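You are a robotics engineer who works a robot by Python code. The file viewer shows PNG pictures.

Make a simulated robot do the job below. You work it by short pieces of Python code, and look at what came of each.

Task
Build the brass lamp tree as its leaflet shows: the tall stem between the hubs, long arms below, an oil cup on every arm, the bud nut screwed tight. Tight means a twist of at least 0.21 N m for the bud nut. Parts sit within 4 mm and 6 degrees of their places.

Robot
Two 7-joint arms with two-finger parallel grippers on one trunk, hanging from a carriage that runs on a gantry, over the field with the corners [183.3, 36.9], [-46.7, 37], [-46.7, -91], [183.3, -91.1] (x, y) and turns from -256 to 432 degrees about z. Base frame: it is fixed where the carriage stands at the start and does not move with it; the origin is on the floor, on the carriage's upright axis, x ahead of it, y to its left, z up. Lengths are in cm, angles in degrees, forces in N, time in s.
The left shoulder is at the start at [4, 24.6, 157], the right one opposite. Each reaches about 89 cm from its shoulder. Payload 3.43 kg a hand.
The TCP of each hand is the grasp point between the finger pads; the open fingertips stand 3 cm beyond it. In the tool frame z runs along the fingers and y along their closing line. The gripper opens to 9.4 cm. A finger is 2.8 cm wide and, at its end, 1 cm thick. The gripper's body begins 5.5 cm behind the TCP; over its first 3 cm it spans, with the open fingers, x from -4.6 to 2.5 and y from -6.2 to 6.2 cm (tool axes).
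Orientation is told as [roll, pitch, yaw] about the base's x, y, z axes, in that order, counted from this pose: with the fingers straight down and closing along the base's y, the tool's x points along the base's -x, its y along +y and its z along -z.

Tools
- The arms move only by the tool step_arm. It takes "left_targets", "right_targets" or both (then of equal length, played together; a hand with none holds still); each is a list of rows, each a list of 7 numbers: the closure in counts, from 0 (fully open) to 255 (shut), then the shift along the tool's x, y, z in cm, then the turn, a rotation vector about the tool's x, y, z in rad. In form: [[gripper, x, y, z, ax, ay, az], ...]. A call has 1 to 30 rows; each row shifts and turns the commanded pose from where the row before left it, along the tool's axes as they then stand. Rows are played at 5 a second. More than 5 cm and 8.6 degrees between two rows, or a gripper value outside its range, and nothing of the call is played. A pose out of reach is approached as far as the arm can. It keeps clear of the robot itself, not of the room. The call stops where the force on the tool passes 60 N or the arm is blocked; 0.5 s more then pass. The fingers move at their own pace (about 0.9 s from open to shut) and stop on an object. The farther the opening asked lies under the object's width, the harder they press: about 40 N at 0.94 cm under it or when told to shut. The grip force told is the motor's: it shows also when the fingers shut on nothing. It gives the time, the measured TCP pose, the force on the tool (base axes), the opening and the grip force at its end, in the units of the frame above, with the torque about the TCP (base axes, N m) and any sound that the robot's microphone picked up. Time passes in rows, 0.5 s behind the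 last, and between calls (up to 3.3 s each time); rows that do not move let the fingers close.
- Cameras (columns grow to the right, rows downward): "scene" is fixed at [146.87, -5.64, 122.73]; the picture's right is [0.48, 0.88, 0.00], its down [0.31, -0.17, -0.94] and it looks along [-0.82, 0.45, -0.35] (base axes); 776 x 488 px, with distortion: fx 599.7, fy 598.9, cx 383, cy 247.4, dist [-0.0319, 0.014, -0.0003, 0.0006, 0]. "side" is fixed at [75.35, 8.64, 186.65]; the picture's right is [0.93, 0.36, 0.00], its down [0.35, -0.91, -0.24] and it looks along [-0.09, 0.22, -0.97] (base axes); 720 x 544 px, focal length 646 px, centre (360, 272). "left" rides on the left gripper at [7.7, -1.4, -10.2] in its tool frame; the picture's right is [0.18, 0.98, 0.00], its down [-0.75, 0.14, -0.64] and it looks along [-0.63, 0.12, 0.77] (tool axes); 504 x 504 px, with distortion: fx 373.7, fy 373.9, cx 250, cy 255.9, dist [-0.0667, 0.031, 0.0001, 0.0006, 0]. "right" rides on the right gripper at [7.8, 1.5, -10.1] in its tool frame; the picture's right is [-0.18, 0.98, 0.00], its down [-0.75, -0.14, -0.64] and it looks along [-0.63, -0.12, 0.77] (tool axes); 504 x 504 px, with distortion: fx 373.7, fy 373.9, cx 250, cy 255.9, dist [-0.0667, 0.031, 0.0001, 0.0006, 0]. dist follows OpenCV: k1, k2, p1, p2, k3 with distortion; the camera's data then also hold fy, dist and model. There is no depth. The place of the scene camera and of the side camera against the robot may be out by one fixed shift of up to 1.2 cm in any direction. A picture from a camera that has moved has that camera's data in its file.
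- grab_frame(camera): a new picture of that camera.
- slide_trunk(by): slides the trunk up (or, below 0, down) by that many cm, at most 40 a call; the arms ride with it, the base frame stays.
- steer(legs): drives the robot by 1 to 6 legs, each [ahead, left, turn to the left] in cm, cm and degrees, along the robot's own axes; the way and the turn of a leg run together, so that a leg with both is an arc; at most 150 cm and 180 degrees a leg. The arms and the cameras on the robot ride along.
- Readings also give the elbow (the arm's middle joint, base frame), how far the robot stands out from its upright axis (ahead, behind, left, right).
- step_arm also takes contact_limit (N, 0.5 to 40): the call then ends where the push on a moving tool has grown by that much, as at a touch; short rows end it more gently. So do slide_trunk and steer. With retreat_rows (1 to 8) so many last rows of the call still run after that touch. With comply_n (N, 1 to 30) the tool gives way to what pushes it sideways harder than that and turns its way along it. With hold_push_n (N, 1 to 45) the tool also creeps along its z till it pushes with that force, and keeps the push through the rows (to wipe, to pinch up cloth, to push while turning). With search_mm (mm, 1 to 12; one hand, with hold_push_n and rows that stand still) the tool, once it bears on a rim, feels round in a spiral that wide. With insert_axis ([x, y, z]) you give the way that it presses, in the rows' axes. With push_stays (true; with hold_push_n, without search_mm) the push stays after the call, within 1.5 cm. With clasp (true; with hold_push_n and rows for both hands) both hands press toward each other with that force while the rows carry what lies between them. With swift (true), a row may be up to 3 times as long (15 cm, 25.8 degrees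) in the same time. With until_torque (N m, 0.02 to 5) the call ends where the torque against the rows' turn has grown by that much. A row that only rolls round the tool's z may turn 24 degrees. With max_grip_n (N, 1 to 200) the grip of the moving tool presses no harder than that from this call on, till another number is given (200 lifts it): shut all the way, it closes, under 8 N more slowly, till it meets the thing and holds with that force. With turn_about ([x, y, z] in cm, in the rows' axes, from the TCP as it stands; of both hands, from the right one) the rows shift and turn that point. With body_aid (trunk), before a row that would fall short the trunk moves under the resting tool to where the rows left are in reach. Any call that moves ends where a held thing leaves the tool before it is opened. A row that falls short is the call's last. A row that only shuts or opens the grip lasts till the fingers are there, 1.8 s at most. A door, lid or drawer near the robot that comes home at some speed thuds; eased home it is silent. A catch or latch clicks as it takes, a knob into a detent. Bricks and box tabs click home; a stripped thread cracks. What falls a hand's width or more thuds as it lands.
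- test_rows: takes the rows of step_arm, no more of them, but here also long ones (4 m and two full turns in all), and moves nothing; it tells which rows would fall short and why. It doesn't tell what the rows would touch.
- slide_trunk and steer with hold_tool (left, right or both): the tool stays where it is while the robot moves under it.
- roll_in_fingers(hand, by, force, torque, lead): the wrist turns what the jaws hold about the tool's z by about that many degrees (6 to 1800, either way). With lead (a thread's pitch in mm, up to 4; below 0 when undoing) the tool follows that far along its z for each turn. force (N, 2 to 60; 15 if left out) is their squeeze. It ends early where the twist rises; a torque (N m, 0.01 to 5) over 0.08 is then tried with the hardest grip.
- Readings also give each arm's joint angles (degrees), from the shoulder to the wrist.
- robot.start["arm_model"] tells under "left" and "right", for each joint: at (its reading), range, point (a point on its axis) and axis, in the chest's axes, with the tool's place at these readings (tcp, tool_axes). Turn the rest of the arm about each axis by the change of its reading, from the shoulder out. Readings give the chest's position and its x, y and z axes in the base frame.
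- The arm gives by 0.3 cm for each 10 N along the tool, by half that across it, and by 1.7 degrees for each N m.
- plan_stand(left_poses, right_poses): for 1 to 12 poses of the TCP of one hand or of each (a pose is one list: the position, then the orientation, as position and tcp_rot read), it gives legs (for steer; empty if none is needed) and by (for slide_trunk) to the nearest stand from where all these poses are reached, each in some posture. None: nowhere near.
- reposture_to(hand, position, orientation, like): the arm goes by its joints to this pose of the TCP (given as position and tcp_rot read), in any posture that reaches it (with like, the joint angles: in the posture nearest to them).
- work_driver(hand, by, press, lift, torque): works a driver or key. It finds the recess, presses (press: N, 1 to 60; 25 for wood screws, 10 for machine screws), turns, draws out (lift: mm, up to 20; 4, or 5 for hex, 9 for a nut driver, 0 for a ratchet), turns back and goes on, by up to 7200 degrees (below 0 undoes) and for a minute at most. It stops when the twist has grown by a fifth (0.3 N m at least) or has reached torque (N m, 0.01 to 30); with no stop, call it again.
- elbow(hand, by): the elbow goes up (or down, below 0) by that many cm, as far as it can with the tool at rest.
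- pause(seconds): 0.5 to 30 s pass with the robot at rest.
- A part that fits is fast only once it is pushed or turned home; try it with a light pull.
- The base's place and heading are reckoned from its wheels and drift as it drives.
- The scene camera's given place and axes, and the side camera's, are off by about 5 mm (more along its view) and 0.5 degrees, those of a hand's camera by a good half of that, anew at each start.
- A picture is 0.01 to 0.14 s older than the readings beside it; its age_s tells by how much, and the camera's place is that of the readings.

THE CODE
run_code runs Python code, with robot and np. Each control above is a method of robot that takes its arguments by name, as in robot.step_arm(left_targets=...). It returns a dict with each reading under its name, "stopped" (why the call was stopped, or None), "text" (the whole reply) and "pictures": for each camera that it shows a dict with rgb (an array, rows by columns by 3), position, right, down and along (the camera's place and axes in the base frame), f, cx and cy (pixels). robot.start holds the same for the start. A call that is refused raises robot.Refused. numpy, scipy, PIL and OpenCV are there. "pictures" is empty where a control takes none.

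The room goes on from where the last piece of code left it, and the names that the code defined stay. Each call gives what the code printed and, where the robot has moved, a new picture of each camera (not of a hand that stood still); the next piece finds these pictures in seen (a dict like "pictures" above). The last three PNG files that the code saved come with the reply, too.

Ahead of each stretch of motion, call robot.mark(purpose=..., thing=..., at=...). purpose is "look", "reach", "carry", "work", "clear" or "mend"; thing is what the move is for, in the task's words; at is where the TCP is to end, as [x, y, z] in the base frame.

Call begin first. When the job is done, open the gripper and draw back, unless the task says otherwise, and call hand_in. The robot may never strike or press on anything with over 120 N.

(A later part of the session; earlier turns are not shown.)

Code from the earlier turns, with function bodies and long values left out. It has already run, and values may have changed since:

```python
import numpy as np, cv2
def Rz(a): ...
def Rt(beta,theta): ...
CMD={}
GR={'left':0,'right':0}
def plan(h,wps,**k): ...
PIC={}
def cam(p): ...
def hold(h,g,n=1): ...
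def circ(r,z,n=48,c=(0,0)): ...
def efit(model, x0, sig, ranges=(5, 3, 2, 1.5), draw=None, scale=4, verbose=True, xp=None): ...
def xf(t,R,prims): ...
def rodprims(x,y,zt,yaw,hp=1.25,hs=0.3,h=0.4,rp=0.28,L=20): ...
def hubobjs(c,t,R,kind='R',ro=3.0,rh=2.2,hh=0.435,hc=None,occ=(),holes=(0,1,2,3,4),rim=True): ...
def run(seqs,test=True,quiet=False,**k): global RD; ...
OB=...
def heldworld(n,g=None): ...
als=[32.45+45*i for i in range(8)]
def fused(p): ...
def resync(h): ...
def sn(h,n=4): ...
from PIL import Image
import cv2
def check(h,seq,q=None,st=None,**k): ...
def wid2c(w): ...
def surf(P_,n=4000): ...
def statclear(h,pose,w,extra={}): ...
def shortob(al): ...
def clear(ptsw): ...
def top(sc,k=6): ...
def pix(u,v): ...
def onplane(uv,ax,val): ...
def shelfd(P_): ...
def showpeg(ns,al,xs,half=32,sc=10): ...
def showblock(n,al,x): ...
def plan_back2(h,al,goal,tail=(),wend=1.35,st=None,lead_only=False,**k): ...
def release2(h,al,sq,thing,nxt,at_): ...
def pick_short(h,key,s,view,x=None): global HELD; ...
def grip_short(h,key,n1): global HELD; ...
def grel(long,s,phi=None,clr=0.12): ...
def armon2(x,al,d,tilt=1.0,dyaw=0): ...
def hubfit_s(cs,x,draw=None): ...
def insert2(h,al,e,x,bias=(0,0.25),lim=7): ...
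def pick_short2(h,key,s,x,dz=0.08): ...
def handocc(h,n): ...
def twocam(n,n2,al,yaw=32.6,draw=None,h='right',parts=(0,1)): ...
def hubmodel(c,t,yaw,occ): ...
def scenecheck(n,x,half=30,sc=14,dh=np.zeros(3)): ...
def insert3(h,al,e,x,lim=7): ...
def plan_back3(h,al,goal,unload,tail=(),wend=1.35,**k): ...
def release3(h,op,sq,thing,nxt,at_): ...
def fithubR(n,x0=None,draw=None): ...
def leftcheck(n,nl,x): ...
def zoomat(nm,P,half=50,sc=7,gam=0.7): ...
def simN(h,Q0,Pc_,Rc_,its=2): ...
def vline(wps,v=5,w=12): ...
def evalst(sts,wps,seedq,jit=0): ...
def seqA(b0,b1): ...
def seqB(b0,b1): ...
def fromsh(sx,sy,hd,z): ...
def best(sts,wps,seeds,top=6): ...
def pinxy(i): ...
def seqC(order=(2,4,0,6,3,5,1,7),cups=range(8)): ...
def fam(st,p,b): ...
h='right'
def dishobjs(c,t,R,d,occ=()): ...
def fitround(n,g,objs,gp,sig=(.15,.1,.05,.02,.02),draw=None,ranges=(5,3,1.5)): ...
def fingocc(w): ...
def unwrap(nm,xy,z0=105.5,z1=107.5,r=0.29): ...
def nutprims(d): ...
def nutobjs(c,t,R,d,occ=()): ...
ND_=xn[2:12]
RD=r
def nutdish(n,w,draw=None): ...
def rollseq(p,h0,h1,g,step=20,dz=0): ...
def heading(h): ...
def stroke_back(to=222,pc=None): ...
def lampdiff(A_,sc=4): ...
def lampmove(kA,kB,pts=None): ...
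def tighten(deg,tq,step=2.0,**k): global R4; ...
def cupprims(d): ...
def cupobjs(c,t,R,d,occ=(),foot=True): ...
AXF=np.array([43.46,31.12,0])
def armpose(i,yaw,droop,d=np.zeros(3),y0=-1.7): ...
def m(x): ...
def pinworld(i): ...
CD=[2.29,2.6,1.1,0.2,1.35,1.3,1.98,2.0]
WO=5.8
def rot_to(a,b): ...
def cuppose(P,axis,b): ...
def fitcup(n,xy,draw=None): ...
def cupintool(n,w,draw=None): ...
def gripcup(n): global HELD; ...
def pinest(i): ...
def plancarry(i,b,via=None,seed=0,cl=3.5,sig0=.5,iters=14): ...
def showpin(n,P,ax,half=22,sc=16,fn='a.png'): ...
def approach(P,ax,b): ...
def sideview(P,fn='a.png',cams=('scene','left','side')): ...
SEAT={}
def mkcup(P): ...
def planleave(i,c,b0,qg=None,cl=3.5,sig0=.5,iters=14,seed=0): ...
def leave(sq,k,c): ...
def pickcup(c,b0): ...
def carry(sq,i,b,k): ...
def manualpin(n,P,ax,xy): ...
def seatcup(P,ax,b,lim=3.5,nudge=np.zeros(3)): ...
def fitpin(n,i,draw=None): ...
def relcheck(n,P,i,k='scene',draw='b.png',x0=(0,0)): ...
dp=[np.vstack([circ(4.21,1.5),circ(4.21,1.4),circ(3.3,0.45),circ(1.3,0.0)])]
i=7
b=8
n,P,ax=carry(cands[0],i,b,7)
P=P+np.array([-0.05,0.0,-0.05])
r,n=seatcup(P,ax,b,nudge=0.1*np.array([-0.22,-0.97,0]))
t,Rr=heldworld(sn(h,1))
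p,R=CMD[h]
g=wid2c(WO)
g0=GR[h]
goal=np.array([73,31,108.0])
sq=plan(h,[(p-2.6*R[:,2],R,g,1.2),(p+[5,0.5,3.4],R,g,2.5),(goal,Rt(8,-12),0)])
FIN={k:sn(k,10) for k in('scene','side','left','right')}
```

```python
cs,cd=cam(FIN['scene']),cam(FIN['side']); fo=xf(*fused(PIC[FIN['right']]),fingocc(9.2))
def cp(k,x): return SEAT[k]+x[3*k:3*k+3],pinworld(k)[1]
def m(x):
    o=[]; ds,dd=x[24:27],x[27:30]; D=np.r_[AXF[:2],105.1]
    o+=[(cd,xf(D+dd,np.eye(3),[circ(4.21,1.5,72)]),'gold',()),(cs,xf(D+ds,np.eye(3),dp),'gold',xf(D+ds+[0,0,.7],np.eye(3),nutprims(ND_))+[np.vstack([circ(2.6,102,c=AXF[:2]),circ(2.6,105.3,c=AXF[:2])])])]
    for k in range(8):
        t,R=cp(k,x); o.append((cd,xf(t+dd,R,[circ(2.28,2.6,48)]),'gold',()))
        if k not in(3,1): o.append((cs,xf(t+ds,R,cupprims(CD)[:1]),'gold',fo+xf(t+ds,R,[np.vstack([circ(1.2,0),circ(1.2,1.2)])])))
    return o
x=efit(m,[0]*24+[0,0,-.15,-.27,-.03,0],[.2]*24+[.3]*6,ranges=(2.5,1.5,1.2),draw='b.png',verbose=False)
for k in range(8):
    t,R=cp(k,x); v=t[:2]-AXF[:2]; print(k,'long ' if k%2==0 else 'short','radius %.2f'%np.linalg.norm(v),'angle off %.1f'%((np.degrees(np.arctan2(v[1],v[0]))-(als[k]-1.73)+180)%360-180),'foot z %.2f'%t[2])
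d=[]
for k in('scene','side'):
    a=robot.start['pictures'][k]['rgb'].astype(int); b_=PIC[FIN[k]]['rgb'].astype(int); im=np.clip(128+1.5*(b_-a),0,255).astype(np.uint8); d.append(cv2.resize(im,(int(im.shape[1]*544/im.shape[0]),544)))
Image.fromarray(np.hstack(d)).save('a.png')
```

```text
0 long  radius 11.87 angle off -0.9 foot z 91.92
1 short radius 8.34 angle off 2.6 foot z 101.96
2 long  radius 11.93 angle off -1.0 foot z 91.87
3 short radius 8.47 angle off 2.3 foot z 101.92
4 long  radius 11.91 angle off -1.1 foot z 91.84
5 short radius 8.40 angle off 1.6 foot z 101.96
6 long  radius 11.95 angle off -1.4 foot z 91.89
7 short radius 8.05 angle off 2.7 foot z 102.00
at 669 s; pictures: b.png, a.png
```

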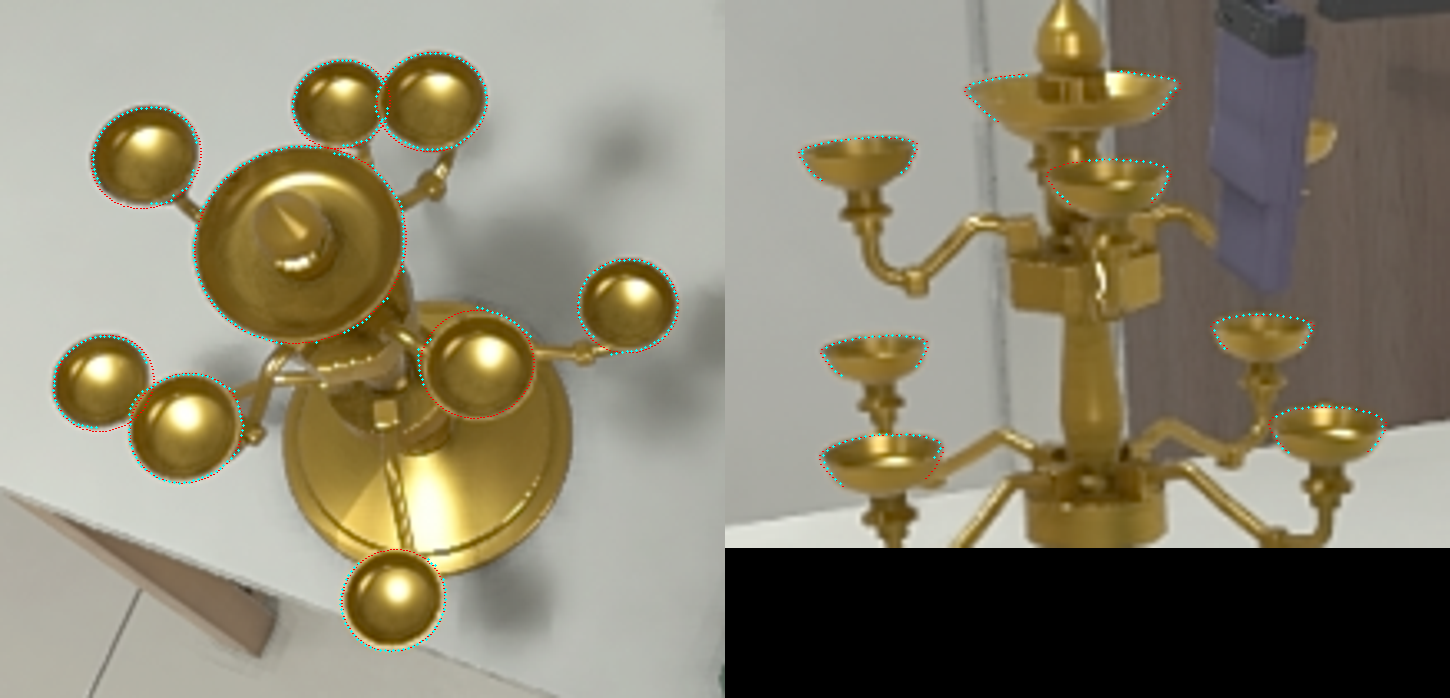

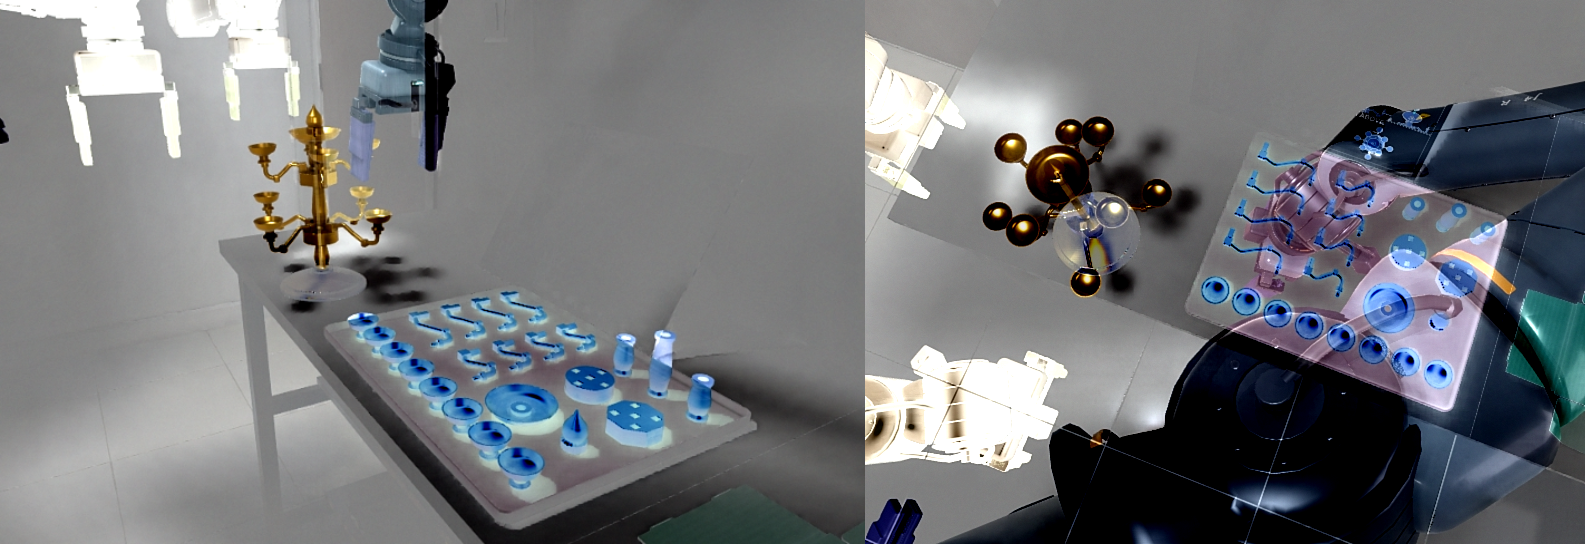

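```python
rs=[k for k in PIC if k[0]=='r' and k[1:].isdigit() and int(k[1:])>=202]
for k in rs:
    t,R=fused(PIC[k])
    if np.linalg.norm(t[:2]-AXF[:2])<14: print(k,t.round(1),round(np.degrees(np.arctan2(R[1,0],R[0,0]))),end=' | ')
c=cam('r202'); x=efit(lambda x:[(c,rodprims(x[0],x[1],x[2],x[3],hp=1.45,rp=0.29,L=7),'any',())]+hubobjs(c,np.r_[x[4:6],100.23],Rz(x[6]),'O',3.0,occ=rodprims(x[0],x[1],x[2],x[3],L=7),holes=())[:1],[43.39,31.12,107.25,32.45,43.42,31.1,33],[.1,.1,.05,3,.1,.1,3],ranges=(2,1.5,1.2),draw='b.png')
```

```text
r202 [ 45.6  30.1 113.4] 155 | r203 [ 43.4  31.1 112.2] 155 | r204 [ 43.4  31.  104.8] 155 | r210 [ 43.6  31.  111.6] 145 | r211 [ 43.4  31.1 108.7] 145 | r216 [ 45.   31.8 111.6] -155 | r217 [ 43.4  31.1 110.9] -155 | r218 [ 43.5  31.1 109.5] -155 | r221 [ 43.5  31.1 109.2] -80 | r224 [ 43.4  31.2 109.3] -140 | r225 [ 43.5  31.1 109.2] -44 | r227 [ 43.5  31.1 109.2] -138 | r229 [ 43.4  31.2 109.2] 42 | r231 [ 43.4  31.1 109.2] -48 | r232 [ 43.4  31.1 109.2] -138 | r233 [ 43.4  31.1 109.1] 101 | r242 [ 43.4  31.2 109.1] 40 | r245 [ 43.5  31.2 109.1] 14 | r249 [ 53.9  36.9 101. ] 30 | r250 [53.9 37.  98.1] 30 | r251 [53.7 37.1 96.5] 30 | r255 [53.7 37.1 96.5] 30 | r262 [ 49.4  20.7 100.8] -46 | r263 [49.3 20.8 98.2] -46 | r264 [49.3 20.8 96.6] -46 | r268 [49.3 20.8 96.6] -46 | r275 [ 37.6  41.5 101. ] 119 | r276 [37.7 41.6 98. ] 119 | r277 [37.5 41.3 96.5] 119 | r281 [37.5 41.3 96.5] 119 | r288 [ 32.9  25.2 100.7] -151 | r289 [33.  25.2 98.1] -151 | r290 [32.9 25.1 96.5] -151 | r294 [32.9 25.1 96.5] -151 | r301 [ 41.7  22.8 110.6] -108 | r303 [ 41.7  22.8 108.2] -108 | r304 [ 41.5  23.  106.7] -108 | r308 [ 41.5  23.  106.7] -108 | r315 [ 35.4  32.8 111. ] 167 | r319 [ 35.3  32.9 108.1] 167 | r320 [ 35.3  32.9 106.8] 167 | r324 [ 35.3  32.9 106.8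] 167 | r325 [ 35.3  32.9 106.8] 167 | r326 [ 35.3  32.9 106.8] 167 | r333 [ 45.5  39.3 110.7] 82 | r335 [ 45.2  39.5 108. ] 82 | r336 [ 45.4  39.2 106.6] 82 | r340 [ 45.4  39.2 106.6] 82 | r347 [ 51.8  29.1 110.8] 8 | r349 [ 51.8  29.2 107.9] 8 | r350 [ 51.7  29.4 106.7] 8 | r354 [ 51.7  29.4 106.7] 8 | fit n 177 rms 0.26 x [43.397, 31.11, 107.247, 33.394, 43.464, 31.101, 34.986] sd [0.014, 0.013, 0.049, 1.017, 0.006, 0.005, 0.334]
at 669 s; pictures: b.png
```

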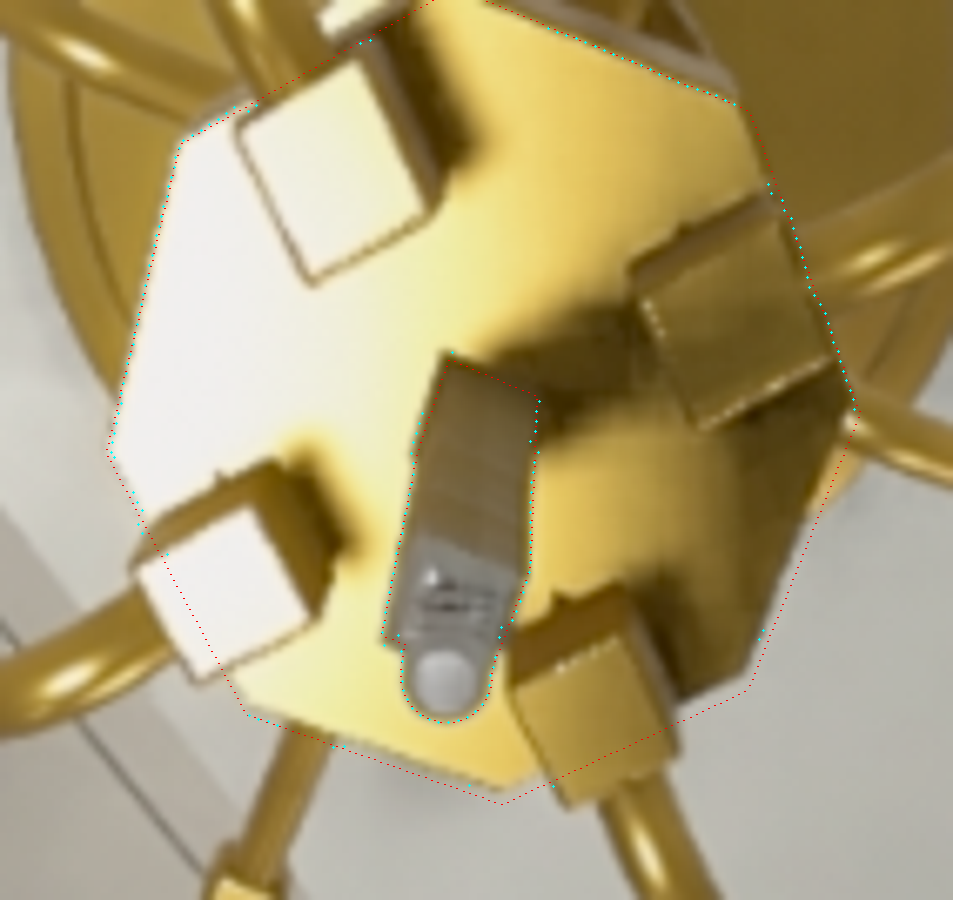

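```python
resync('left'); robot.mark(purpose='clear',thing='lamp tree',at=CMD['left'][0].tolist())
r=robot.step_arm(left_targets=[[0,0,0,0,0,0,0]]); print(r['left_grip_width'],r['right_grip_width'],r['stopped'])
```

```text
9.39 9.17 None
at 670 s; pictures: scene, left, side
```

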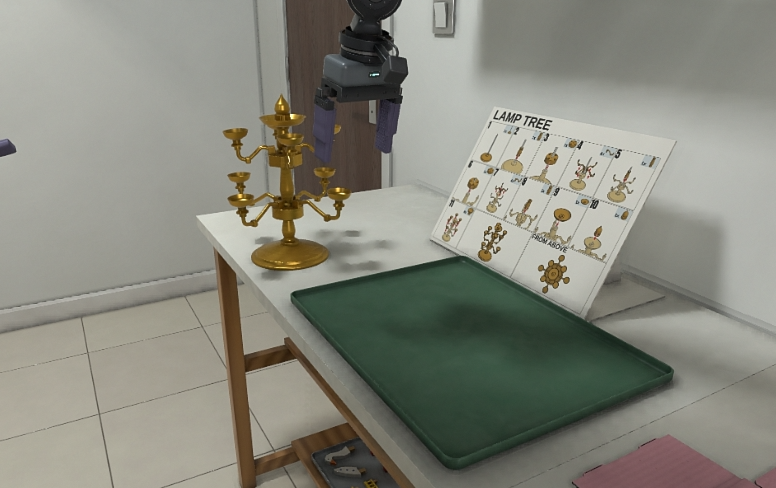

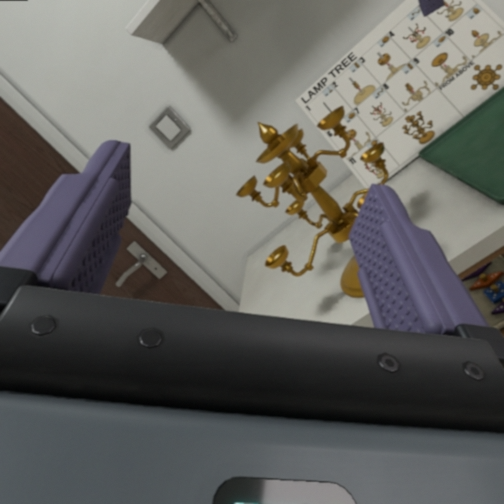

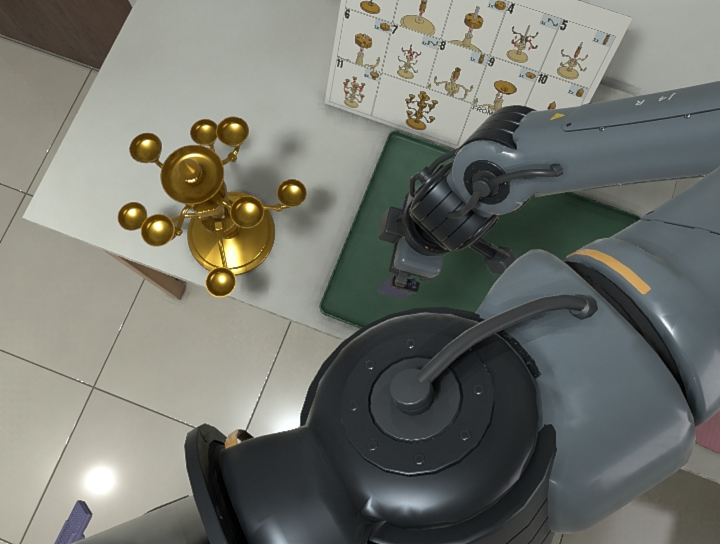

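Request:
hand_in()

```text
Handed in.
```

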